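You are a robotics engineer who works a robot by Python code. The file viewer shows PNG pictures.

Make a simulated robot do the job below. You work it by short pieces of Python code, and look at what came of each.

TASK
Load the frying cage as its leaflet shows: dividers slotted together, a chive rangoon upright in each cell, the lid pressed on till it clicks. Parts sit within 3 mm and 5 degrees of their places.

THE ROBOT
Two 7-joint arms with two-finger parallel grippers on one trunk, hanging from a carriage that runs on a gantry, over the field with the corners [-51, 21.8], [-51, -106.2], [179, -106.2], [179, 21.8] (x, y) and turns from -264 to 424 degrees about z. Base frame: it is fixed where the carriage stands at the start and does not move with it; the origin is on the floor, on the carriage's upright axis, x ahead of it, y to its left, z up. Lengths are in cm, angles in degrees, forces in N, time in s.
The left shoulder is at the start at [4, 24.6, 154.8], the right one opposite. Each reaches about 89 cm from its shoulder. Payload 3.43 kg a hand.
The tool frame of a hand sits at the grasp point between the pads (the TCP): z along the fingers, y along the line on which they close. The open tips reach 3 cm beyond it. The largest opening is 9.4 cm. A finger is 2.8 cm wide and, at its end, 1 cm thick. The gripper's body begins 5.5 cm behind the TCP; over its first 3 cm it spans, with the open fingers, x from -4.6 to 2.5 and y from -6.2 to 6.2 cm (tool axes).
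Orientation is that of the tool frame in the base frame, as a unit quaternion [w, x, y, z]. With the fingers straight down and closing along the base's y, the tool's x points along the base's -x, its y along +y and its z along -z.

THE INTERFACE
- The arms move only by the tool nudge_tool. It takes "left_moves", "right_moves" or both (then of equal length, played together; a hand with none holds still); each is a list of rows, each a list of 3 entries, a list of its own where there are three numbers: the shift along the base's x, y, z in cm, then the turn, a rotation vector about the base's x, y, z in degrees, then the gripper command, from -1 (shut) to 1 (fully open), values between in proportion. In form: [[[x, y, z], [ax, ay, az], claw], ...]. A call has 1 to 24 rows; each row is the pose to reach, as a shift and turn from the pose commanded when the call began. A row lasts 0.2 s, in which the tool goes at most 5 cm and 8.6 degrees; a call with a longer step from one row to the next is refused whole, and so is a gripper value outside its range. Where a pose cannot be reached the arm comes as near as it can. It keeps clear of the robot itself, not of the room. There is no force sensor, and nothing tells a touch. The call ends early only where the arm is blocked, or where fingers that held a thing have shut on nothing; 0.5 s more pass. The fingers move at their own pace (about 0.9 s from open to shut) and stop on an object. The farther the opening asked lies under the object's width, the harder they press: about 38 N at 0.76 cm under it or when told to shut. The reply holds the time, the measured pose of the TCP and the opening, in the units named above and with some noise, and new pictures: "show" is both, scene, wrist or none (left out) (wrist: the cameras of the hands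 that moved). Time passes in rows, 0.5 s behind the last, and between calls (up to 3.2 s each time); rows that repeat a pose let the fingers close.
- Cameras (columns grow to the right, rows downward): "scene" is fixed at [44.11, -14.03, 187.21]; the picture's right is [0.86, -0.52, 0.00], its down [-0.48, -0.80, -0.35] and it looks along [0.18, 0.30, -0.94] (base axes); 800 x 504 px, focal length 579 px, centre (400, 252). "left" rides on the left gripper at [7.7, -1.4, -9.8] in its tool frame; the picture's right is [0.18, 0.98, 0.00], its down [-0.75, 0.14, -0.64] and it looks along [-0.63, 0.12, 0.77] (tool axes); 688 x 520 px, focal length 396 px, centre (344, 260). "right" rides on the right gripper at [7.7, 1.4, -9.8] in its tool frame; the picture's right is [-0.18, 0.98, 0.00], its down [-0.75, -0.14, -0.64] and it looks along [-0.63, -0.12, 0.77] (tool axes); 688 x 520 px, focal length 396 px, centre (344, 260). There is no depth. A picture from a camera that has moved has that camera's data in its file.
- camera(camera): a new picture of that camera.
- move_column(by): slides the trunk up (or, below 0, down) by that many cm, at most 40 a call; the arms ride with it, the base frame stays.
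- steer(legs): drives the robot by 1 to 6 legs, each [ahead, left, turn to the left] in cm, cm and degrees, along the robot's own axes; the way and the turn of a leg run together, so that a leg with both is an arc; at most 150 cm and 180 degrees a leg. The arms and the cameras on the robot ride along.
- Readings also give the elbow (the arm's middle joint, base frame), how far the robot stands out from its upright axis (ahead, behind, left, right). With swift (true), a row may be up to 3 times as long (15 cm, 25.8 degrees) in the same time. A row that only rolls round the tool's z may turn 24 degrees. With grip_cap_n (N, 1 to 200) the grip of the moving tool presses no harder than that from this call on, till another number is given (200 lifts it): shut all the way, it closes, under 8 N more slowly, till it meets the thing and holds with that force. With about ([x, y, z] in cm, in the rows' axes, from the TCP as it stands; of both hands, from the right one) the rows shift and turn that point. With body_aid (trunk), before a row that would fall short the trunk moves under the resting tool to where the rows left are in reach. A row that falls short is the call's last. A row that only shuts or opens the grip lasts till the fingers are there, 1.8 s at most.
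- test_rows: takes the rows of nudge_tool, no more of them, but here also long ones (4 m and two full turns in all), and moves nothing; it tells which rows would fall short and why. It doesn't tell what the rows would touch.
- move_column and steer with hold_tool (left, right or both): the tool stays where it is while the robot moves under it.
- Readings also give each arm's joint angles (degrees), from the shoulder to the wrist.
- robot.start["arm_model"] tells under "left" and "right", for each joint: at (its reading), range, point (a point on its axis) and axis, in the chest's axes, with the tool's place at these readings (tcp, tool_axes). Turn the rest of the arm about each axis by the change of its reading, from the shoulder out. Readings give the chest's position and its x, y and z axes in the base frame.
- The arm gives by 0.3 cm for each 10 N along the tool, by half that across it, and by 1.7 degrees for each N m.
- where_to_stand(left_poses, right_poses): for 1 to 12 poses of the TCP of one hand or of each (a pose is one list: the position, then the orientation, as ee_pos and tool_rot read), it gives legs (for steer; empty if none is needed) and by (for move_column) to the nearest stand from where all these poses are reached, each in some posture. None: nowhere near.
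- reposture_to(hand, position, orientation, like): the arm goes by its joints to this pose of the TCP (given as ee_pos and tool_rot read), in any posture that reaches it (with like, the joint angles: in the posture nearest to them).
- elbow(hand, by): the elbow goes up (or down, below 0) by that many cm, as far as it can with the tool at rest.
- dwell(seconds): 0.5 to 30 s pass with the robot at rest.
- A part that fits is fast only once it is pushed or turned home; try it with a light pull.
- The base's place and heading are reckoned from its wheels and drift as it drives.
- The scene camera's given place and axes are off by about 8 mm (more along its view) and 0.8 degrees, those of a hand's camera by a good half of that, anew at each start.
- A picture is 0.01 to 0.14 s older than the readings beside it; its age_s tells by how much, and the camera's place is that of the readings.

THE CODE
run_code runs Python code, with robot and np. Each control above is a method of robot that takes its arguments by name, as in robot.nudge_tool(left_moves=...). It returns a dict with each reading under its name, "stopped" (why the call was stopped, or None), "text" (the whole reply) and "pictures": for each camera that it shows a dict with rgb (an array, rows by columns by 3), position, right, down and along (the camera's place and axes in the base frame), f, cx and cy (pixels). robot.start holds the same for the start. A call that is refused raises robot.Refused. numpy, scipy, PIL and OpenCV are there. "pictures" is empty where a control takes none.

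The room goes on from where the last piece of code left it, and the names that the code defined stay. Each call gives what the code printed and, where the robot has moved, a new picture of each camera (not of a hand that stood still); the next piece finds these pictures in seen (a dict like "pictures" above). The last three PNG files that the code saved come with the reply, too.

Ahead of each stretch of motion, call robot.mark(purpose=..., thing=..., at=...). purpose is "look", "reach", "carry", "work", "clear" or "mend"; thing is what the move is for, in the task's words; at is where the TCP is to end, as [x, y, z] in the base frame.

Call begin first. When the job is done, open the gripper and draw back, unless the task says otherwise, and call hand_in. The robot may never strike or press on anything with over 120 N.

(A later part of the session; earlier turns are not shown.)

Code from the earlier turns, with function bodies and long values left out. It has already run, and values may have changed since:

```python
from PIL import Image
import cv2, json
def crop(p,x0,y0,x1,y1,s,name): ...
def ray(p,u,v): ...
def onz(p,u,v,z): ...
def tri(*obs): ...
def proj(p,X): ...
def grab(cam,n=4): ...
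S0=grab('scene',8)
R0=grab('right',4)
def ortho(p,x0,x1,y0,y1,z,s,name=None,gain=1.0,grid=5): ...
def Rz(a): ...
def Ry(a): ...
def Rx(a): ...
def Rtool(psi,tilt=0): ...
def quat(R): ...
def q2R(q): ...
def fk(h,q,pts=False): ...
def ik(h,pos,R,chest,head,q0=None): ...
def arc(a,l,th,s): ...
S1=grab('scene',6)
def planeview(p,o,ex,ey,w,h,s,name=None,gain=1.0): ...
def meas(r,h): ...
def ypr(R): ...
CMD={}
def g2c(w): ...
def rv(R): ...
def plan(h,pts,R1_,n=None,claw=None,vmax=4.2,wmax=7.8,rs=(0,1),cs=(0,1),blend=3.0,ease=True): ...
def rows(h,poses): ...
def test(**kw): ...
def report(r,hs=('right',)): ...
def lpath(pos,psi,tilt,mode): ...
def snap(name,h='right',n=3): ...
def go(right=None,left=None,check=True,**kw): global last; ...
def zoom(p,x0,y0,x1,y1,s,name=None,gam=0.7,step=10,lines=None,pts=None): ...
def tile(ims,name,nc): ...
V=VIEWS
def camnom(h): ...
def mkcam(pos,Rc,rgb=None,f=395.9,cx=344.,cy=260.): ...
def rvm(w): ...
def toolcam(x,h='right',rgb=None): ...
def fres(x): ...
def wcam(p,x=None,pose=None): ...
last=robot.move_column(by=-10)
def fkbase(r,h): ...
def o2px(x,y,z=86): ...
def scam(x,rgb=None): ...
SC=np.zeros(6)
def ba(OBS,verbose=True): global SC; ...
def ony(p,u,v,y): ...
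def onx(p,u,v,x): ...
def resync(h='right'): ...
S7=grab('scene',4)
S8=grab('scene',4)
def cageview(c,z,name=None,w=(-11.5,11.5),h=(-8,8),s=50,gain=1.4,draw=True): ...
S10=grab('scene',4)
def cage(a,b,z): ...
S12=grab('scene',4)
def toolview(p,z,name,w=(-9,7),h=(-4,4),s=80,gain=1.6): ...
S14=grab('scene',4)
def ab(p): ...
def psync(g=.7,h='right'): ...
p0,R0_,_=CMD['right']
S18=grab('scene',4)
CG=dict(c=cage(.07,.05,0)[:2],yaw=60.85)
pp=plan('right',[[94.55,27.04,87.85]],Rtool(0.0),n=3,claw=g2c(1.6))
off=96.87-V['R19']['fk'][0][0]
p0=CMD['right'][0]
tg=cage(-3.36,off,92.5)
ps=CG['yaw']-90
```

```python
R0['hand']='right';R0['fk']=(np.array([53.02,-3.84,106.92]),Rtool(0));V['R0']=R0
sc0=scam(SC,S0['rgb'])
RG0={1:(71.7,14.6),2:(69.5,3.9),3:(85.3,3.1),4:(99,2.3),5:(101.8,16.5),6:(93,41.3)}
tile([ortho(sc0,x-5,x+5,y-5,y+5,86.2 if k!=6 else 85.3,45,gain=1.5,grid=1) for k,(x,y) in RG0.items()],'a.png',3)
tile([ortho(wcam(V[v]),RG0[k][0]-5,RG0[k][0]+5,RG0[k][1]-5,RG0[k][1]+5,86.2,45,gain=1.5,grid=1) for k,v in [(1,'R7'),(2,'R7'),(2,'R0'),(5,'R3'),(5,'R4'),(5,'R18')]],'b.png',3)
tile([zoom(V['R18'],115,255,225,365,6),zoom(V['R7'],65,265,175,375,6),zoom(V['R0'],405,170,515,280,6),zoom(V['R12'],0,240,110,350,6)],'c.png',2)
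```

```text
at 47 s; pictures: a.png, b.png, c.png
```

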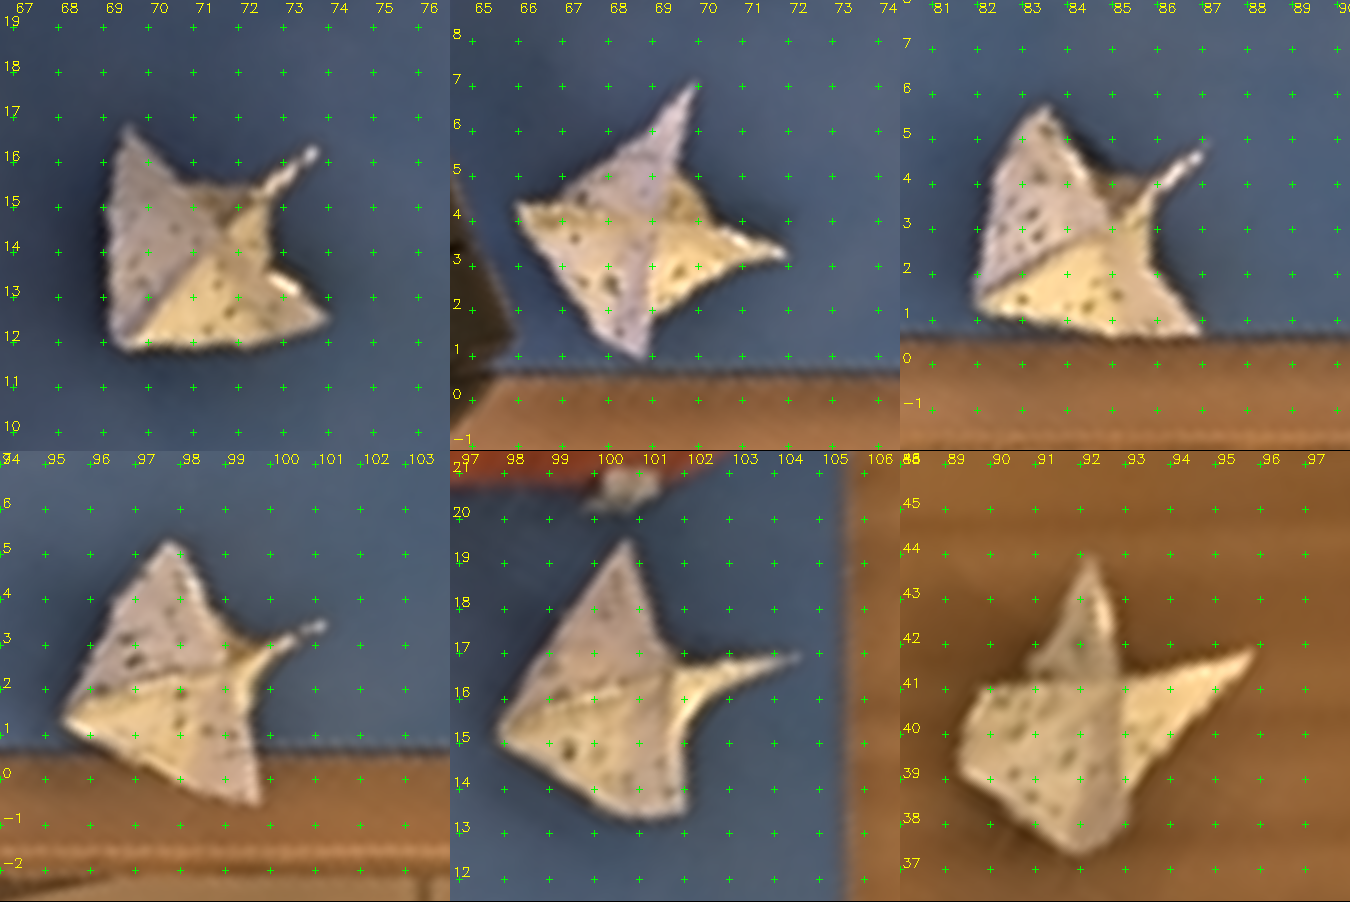

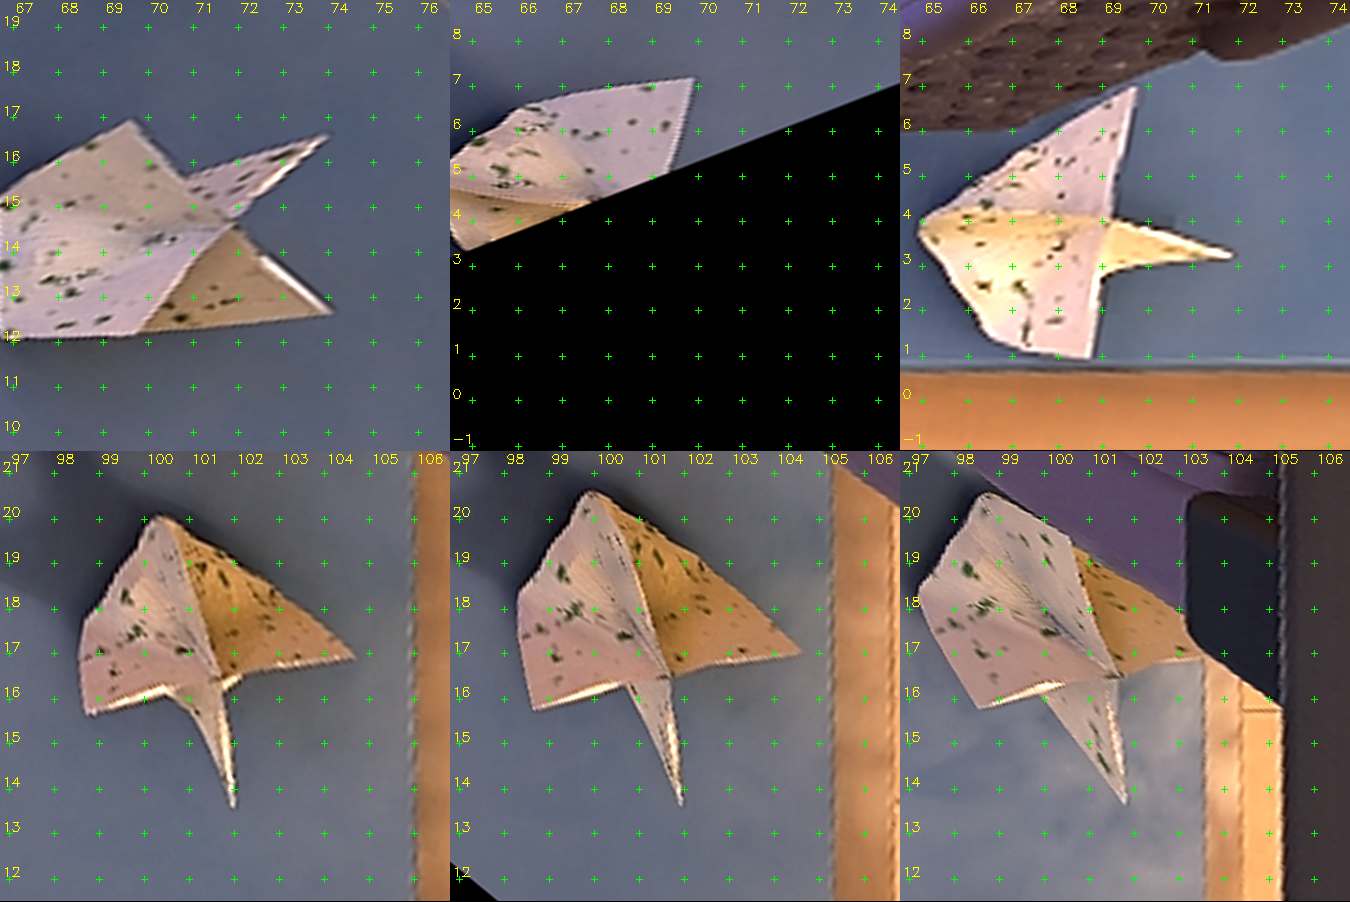

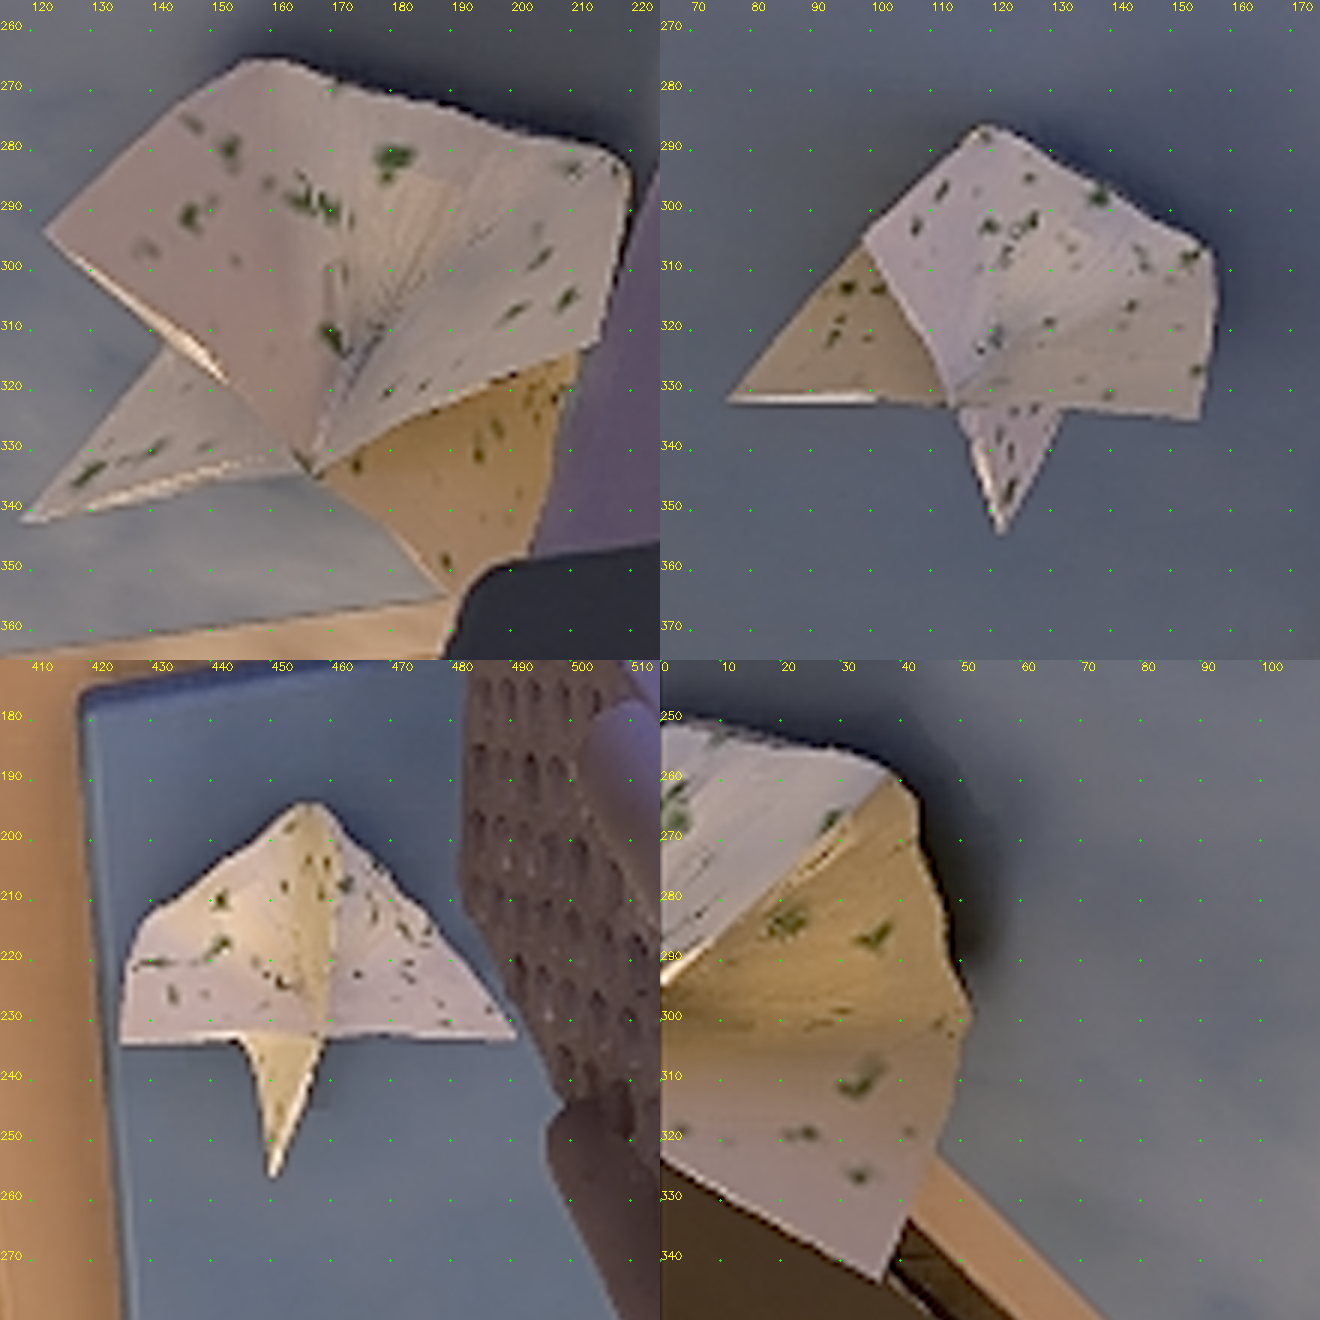

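```python
RG={1:(71.85,14.65,45.5),2:(69.2,4.0,79.6),3:(85.0,3.05,33.5),4:(98.8,2.35,18),5:(101.65,16.5,12),6:(92.85,41.2,7)}
p0,R0_,_=CMD['right']
robot.mark(purpose='clear',thing='second short divider',at=[float(p0[0]),float(p0[1]),87.6])
r=go(right=[(p0,R0_,g2c(2.2))])
snap('R22')
x,y,th=RG[1]
robot.mark(purpose='reach',thing='chive rangoon',at=[x,y,92])
r=go(right=plan('right',[[p0[0],p0[1],94.5],[x,y,94.5],[x,y,92]],Rtool(th-45),blend=[(4,7),(9,2.4)],rs=(.15,.9),claw=g2c(5.2),cs=(.15,.6),vmax=4.6))
snap('G1h');S22=grab('scene',4)
cageview(scam(SC,S22['rgb']),86.6,'b.png')
cageview(wcam(V['R22']),86.6,'a.png')
def rgview(v,k,name='c.png',s=100):
    x,y,th=RG[k];z=86.2 if k!=6 else 85.35
    im=ortho(wcam(V[v]),x-5,x+5,y-5,y+5,z,s,gain=1.4,grid=1)
    for a in range(4):
        d=Rz(th+90*a)[:2,0]*3.05*s;cv2.line(im,(5*s,5*s),(int(5*s+d[0]),int(5*s-d[1])),(255,0,0),1,cv2.LINE_AA)
    Image.fromarray(im).save(name)
rgview('G1h',1)
```

```text
right cmd [42.29 10.63 87.6 ] [-29.15   0.     0.  ] | meas [42.35 10.6  87.55] [-29.29  -0.14  -0.08] | fk [42.34 10.7  87.55] [-29.49  -0.1   -0.09] | w 2.17 q [5.5, -8.6, -44.8, 76.4, 30.6, -85.9, 150.0]
t 47.4 chest [56.74, -23.08, 144.82] stopped None ["right joints allow a turn about the tool's z of: [0.0, -360.0]"]
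right cmd [71.85 14.65 92.  ] [0.5 0.  0. ] | meas [71.94 14.52 92.11] [ 0.    0.   -0.11] | fk [71.95 14.65 92.1 ] [ 0.1   0.04 -0.2 ] | w 5.2 q [-17.8, 4.0, -6.9, 112.1, 23.5, -94.5, 89.9]
t 49.9 chest [56.75, -23.09, 144.83] stopped None ["right joints allow a turn about the tool's z of: [110.0, -210.0]"]
at 50 s; pictures: scene, right, b.png, a.png, c.png
```

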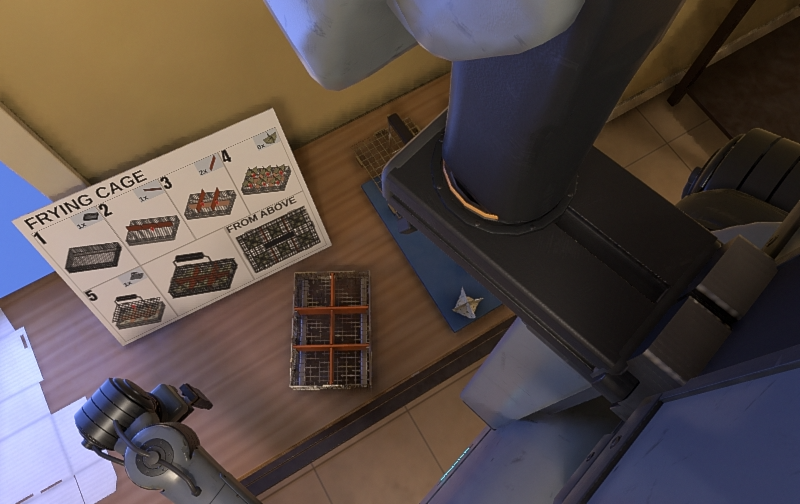

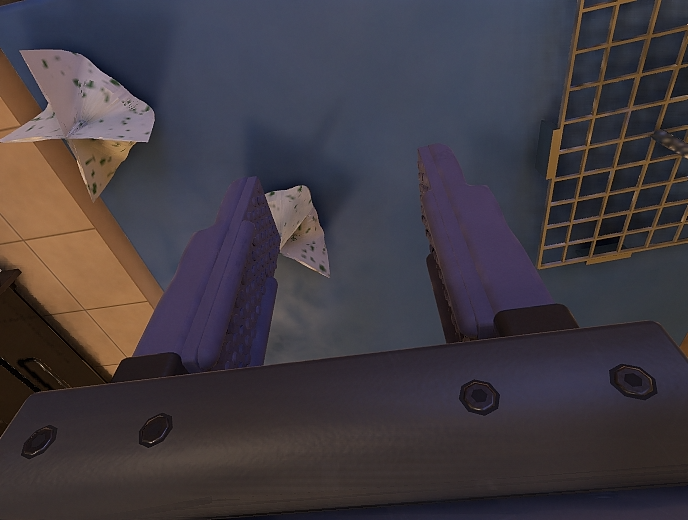

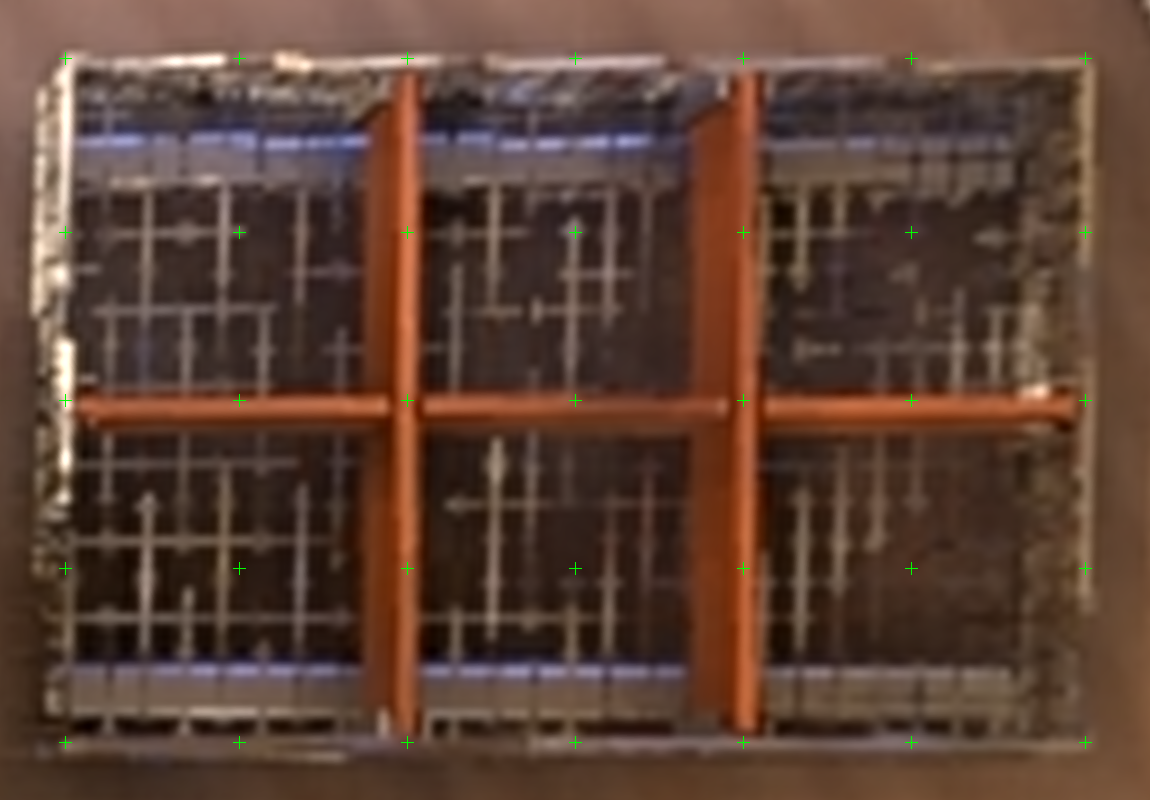

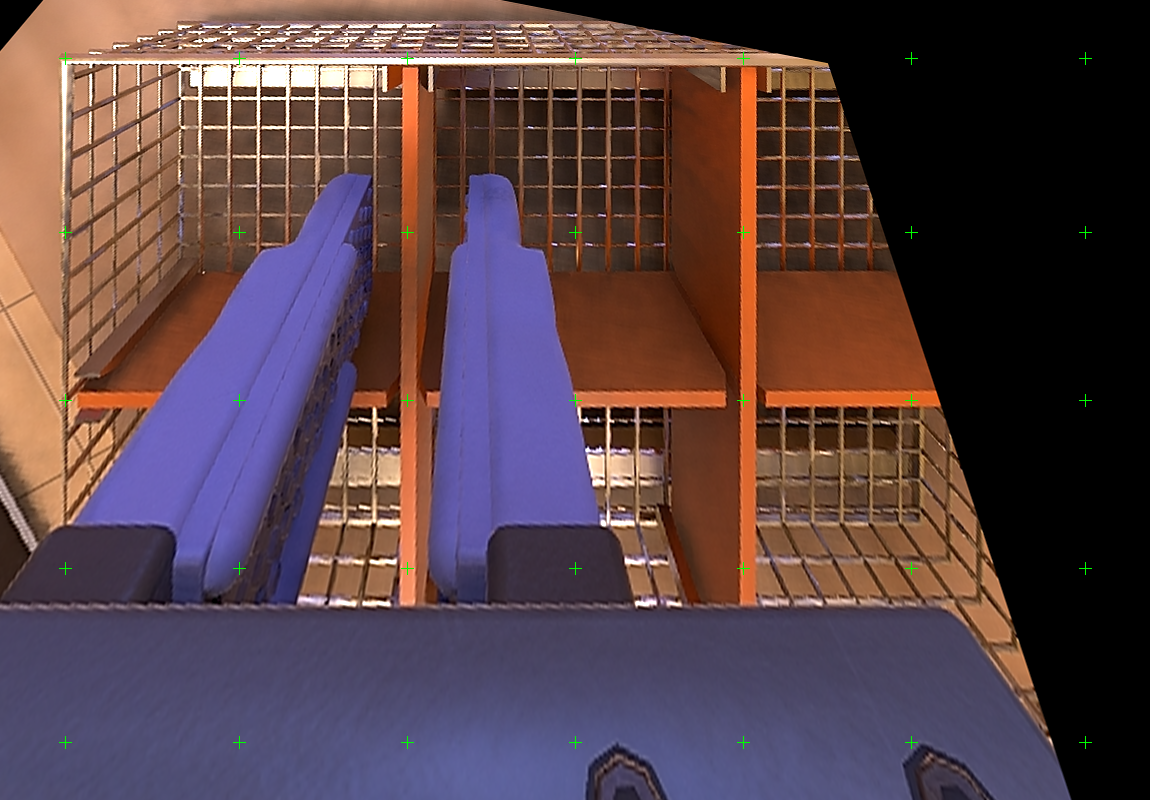

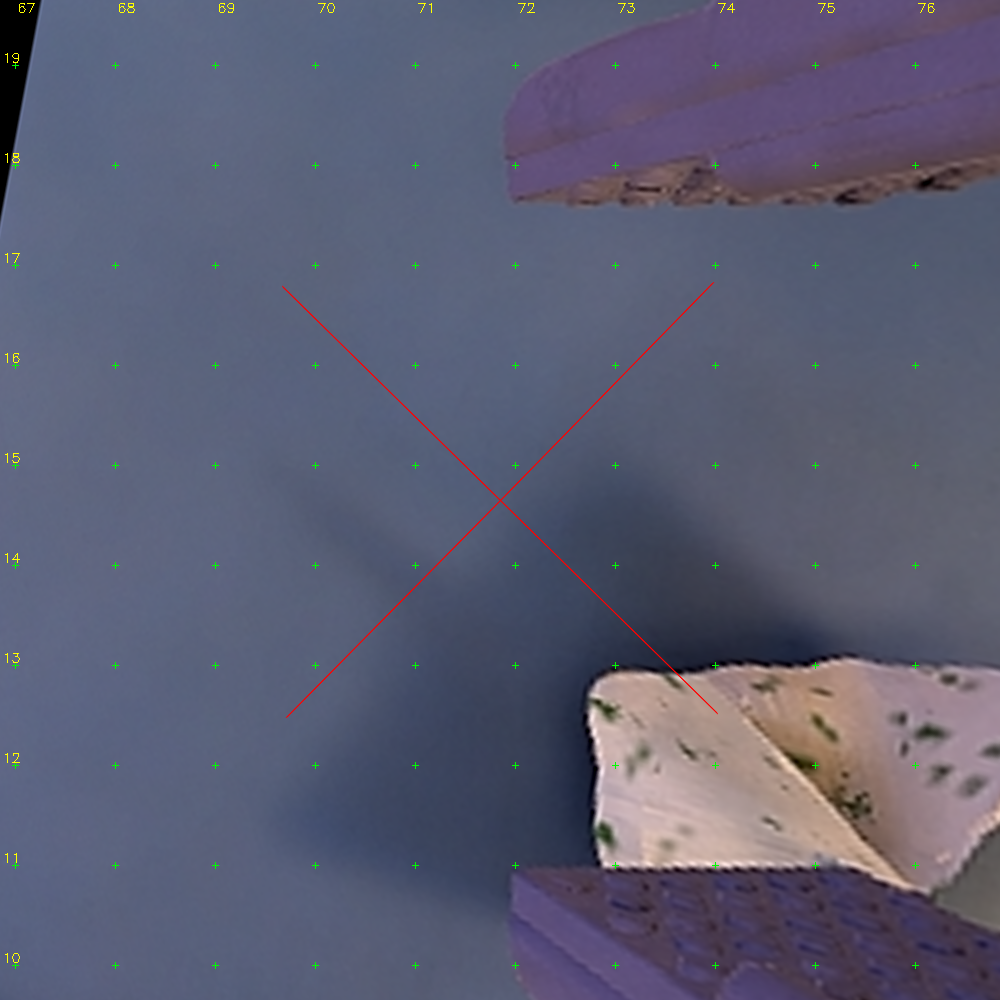

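```python
c=wcam(V['G1h']);print(c['position'],V['G1h']['position'])
print('lid corner',onz(c,540,267,84),onz(sc0,*o2px(465,632),84))
print('rangoon A',onz(c,66,137,86.2),'rangoon B tip',onz(c,330,278,86.2))
ortho(c,62,92,-2,28,86.2,35,'a.png',1.4)
tile([zoom(s,400,200,520,340,3.5,step=0) for s in (S1,S7,S8,S10,S12,S14,S18,S22)],'b.png',4)
tile([zoom(V[k],0,150,260,400,2,step=0) for k in ('R7','R8','R9')],'c.png',3)
```

```text
[ 64.8   16.02 101.2 ] [ 64.3   15.91 101.93]
lid corner [81.5  24.33 84.  ] [81.56 24.06 84.  ]
rangoon A [68.98  4.09 86.2 ] rangoon B tip [78.21 12.76 86.2 ]
at 50 s; pictures: a.png, b.png, c.png
```

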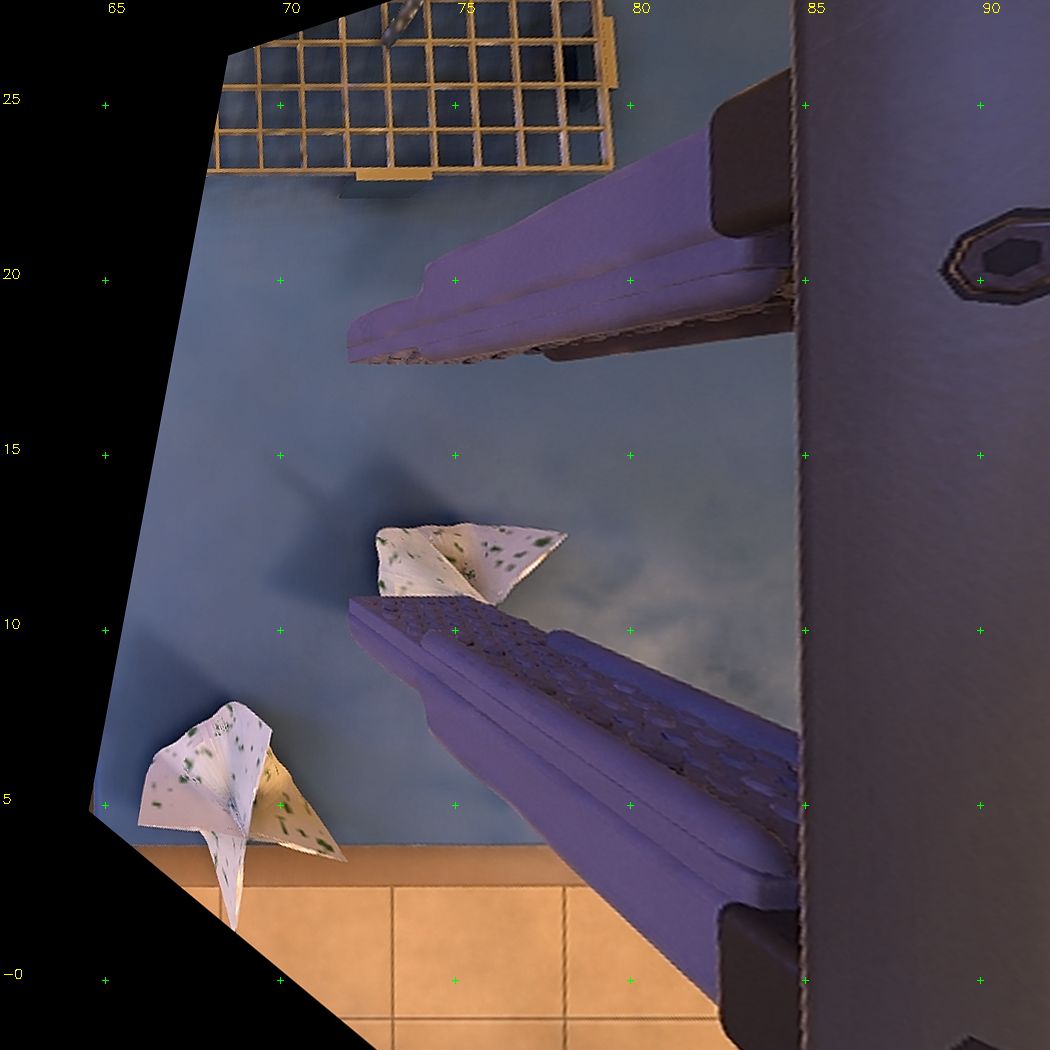

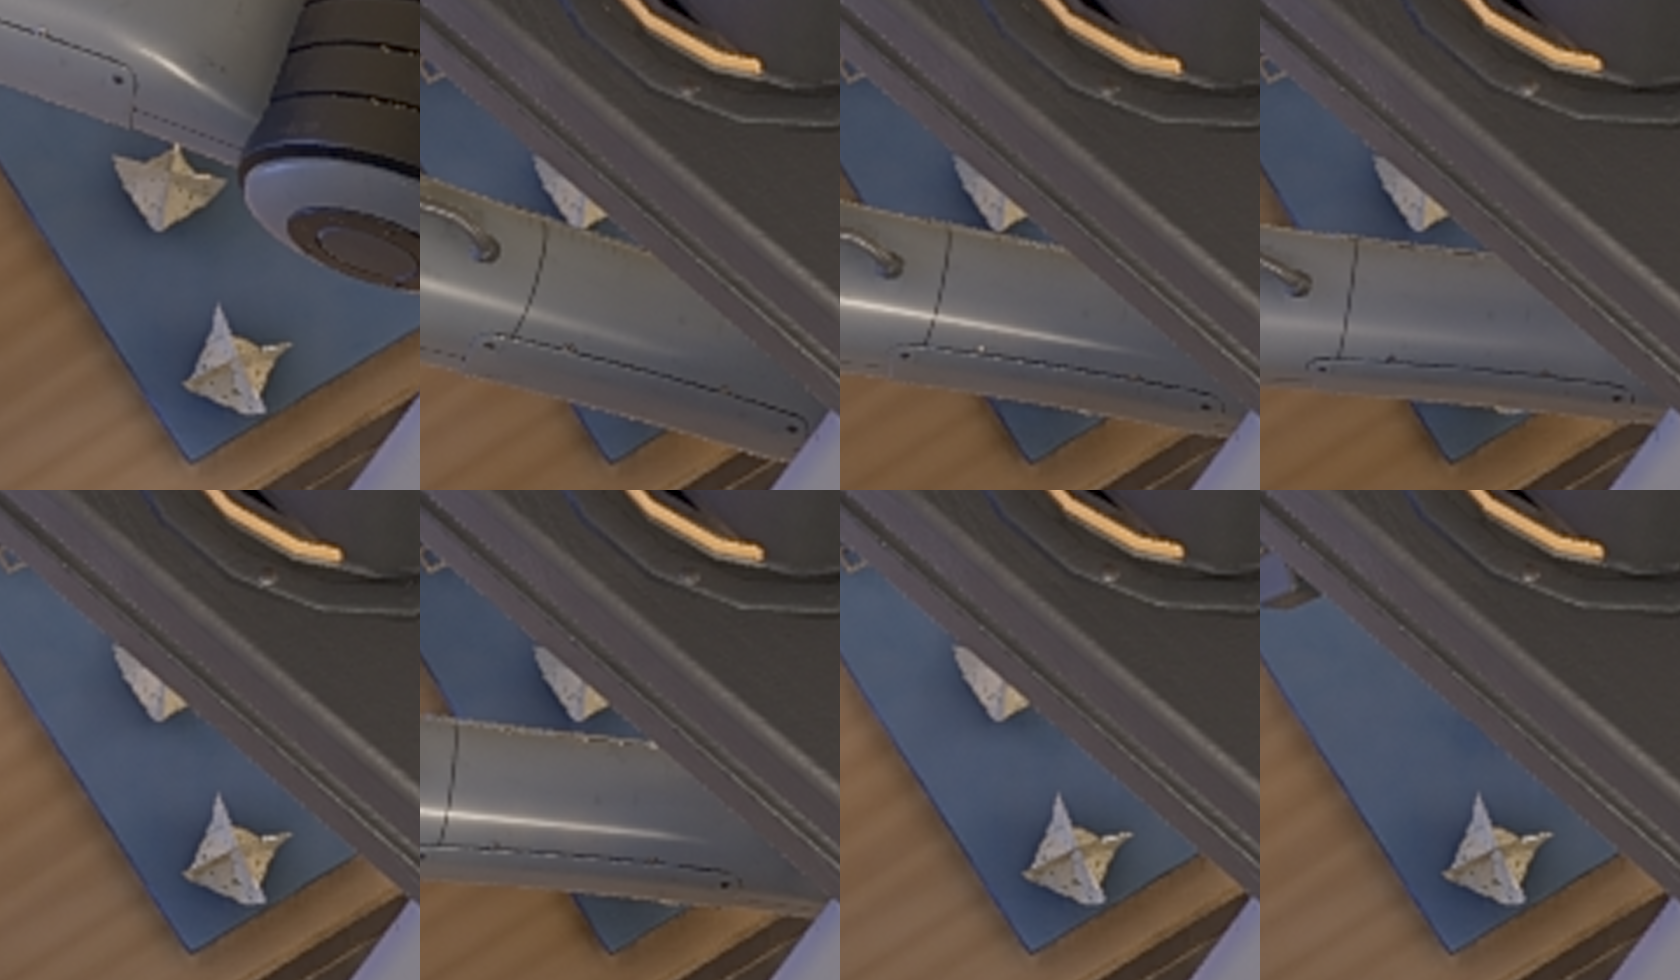

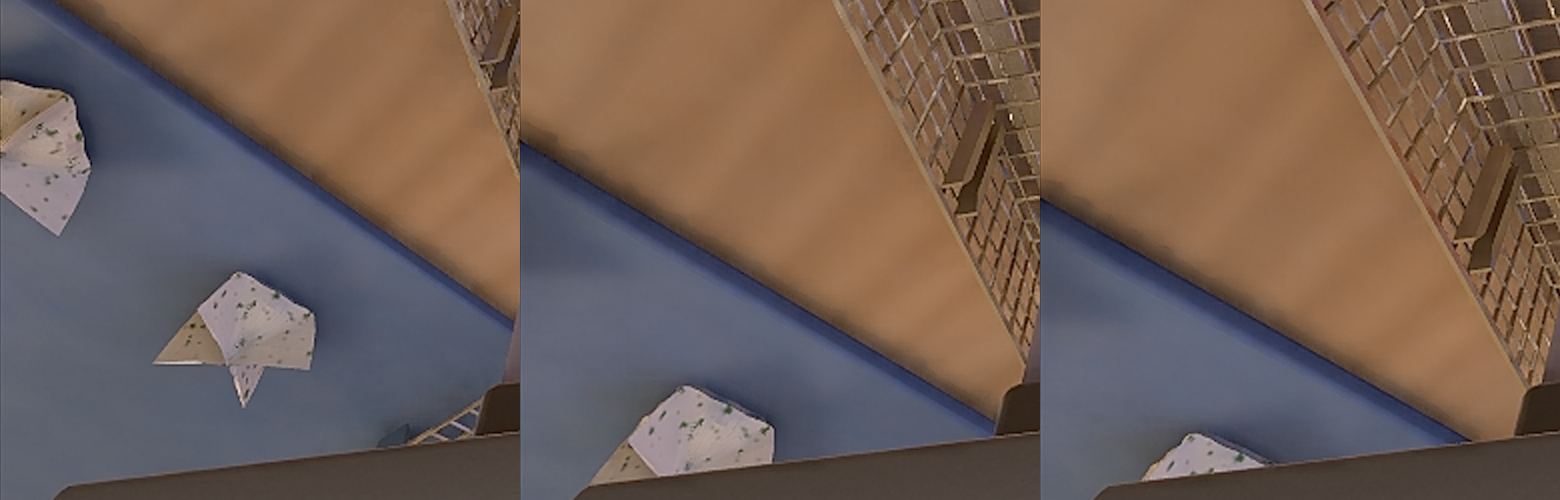

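```python
RG[1]=(76.1,10.7,45.5)
psync(.6)
x,y,th=RG[1]
robot.mark(purpose='reach',thing='chive rangoon',at=[x,y,90.8])
r=go(right=plan('right',[[x,y,91.8],[x,y,90.8]],Rtool(th-45),blend=[(3,1)],vmax=3))
snap('G1h2');rgview('G1h2',1)
```

```text
right cmd [76.1 10.7 90.8] [0.5 0.  0. ] | meas [76.2  10.72 90.93] [ 0.57  0.12 -0.23] | fk [76.18 10.78 90.89] [ 0.61 -0.01 -0.18] | w 5.2 q [-26.0, -0.2, 0.5, 116.0, 22.8, -90.2, 81.7]
t 51.3 chest [56.75, -23.09, 144.83] stopped None ["right joints allow a turn about the tool's z of: [130.0, -200.0]"]
at 51 s; pictures: scene, right, c.png
```

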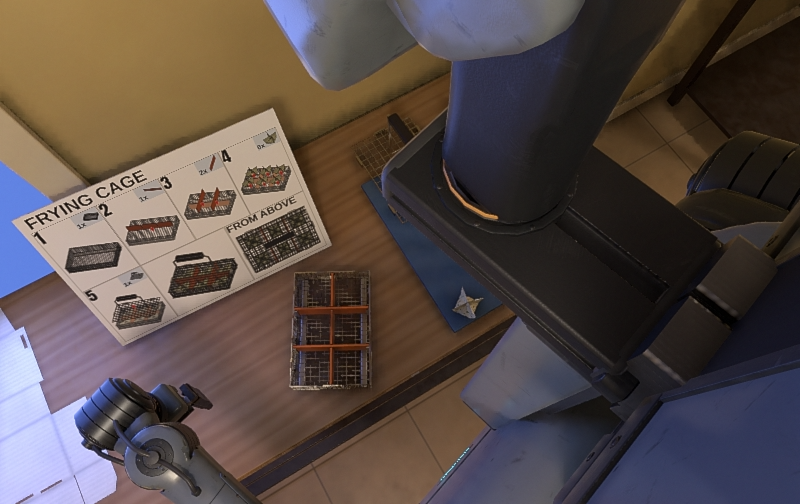

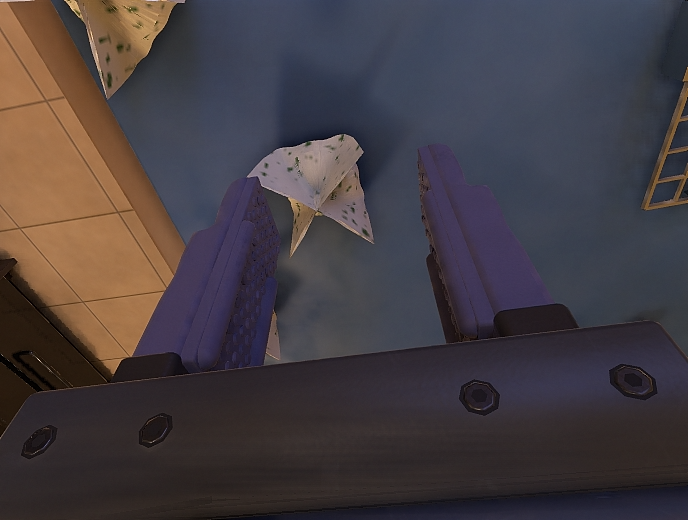

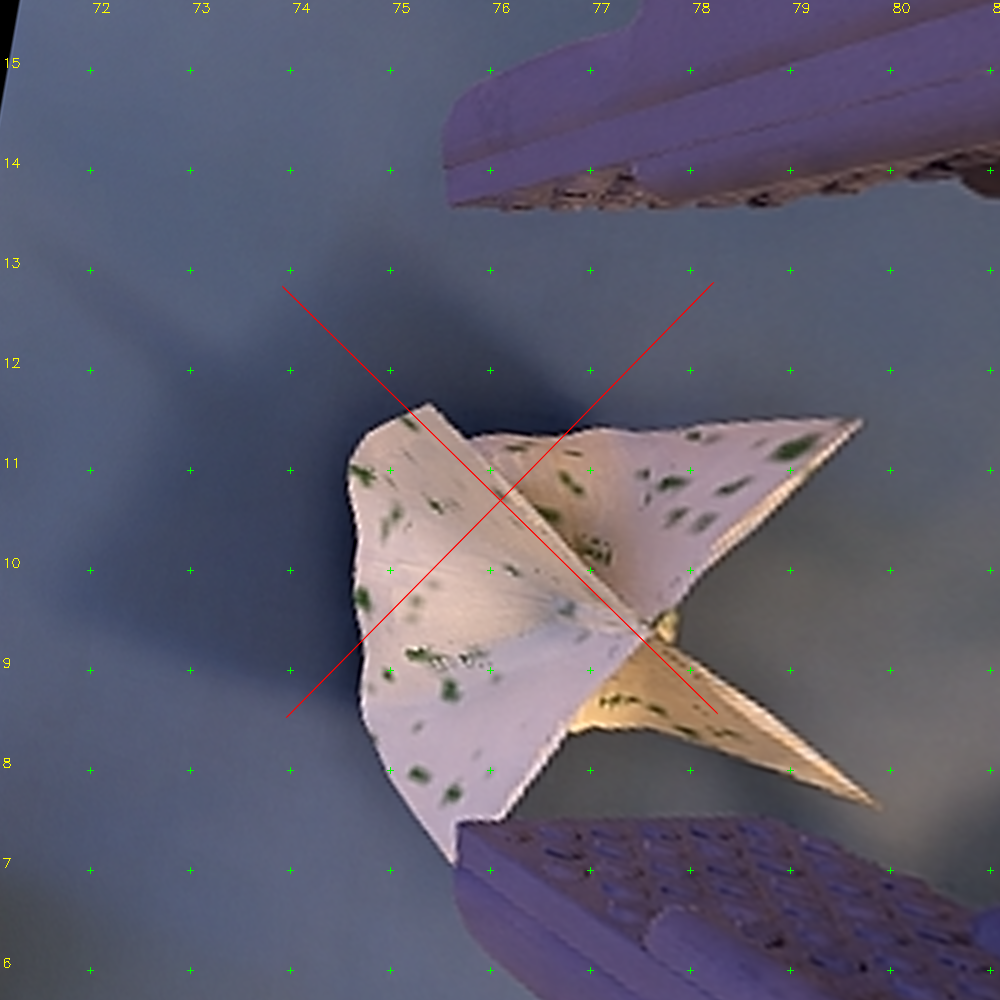

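```python
last=robot.dwell(seconds=1.0);report(last)
snap('G1h3');RG[1]=(77.6,9.4,47);rgview('G1h3',1)
```

```text
right cmd [76.1 10.7 90.8] [0.5 0.  0. ] | meas [76.18 10.71 90.91] [ 0.57  0.12 -0.23] | fk [76.1  10.76 90.89] [ 0.6   0.03 -0.19] | w 5.2 q [-26.0, -0.2, 0.4, 116.0, 22.8, -90.2, 81.8]
t 52.3 chest [56.74, -23.09, 144.83] stopped None []
at 52 s; pictures: scene, c.png
```

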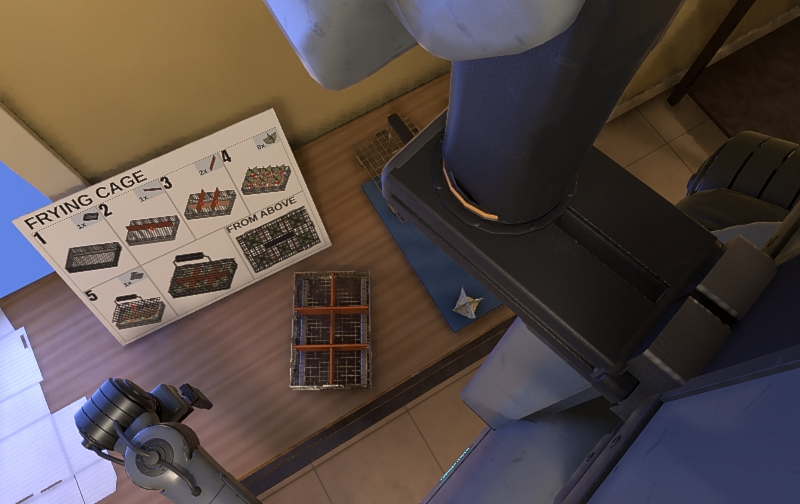

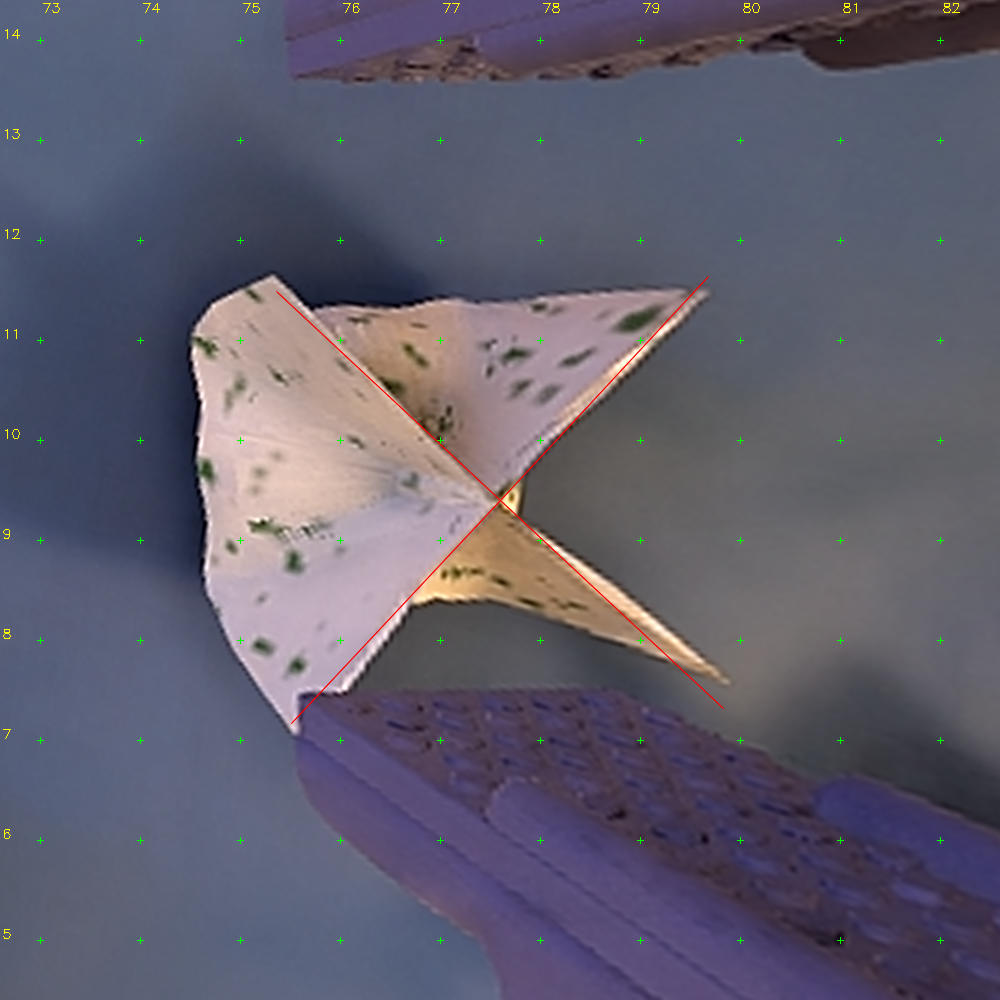

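```python
RG[1]=(77.6,9.42,47.8)
psync(.6);x,y,th=RG[1]
robot.mark(purpose='reach',thing='chive rangoon',at=[x,y,87.4])
pp=plan('right',[[x,y,89.8],[x,y,87.4]],Rtool(th-45),blend=[(1.2,1)],n=5,rs=(0,.5),claw=g2c(4.8),cs=(.5,1))
r=go(right=pp+[(pp[-1][0],pp[-1][1],-1)],grip_cap_n=5)
snap('G1g');toolview(V['G1g'],V['G1g']['fk'][0][2]-86.2,'a.png',w=(-5,5),h=(-4,4),s=110);
```

```text
right cmd [77.6   9.42 87.4 ] [2.8 0.  0. ] | meas [77.44  9.34 87.5 ] [ 2.75 -0.23  0.11] | fk [77.46  9.48 87.45] [ 2.84 -0.15  0.22] | w 3.1 q [-27.4, -5.3, 5.5, 111.7, 20.3, -83.3, 75.3]
t 55.0 chest [56.75, -23.09, 144.83] stopped None ["right joints allow a turn about the tool's z of: [110.0, -360.0]"]
at 55 s; pictures: scene, right, a.png
```

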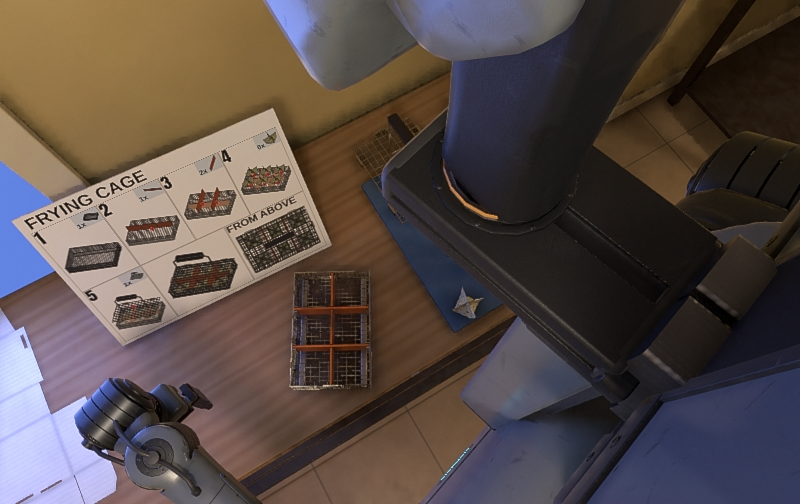

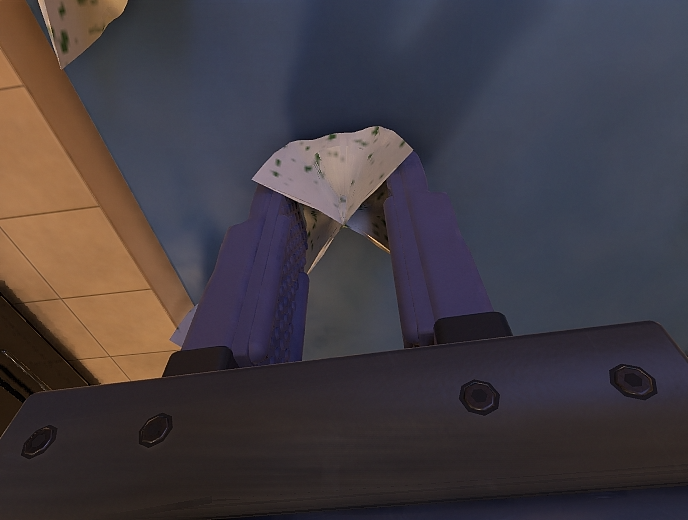

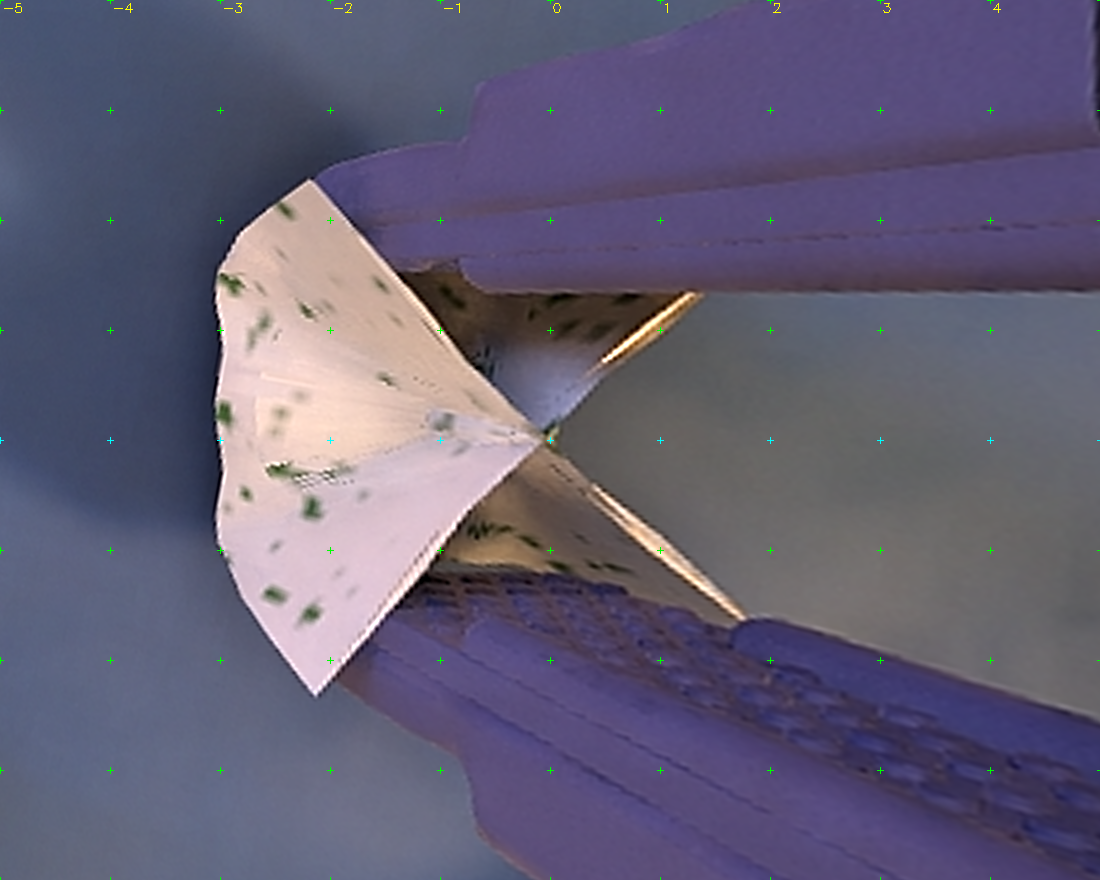

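```python
CELL={1:(6.73,3.38),2:(-6.73,3.38),3:(0,3.38),4:(-6.73,-3.38),5:(0,-3.38),6:(6.73,-3.38)}
def cellview(v,k,name='a.png',z=86.6):
    a,b=CELL[k];return cageview(wcam(V[v]),z,name,w=(a-6,a+6),h=(-8,8),s=70)
def carry(k,via=[],zc=94,bl=None):
    p0=CMD['right'][0];tg=cage(*CELL[k],92.0)
    robot.mark(purpose='carry',thing='chive rangoon',at=tg.tolist())
    go(right=plan('right',[[p0[0],p0[1],zc]]+via+[[tg[0],tg[1],zc],tg],Rtool(CG['yaw']),blend=bl or [(5,6)]+[8]*len(via)+[(7,1.9)],rs=(.12,.9),vmax=4.4))
    snap(f'G{k}c');print(ab(fkbase(last,'right')[0]))
    cellview(f'G{k}c',k);toolview(V[f'G{k}c'],1.25,'b.png',w=(-5,5),h=(-4,4),s=80)
carry(1)
```

```text
right cmd [46.16 20.09 92.  ] [60.85  0.    0.  ] | meas [46.28 20.01 91.97] [60.93 -0.02  0.26] | fk [46.26 20.09 91.98] [61.01  0.04  0.12] | w 2.68 q [10.7, -6.1, -29.4, 80.4, 1.8, -92.6, 72.8]
t 58.4 chest [56.74, -23.06, 144.82] stopped None ["right joints allow a turn about the tool's z of: [100.0, -330.0]"]
[6.78 3.3 ]
at 58 s; pictures: scene, right, a.png, b.png
```

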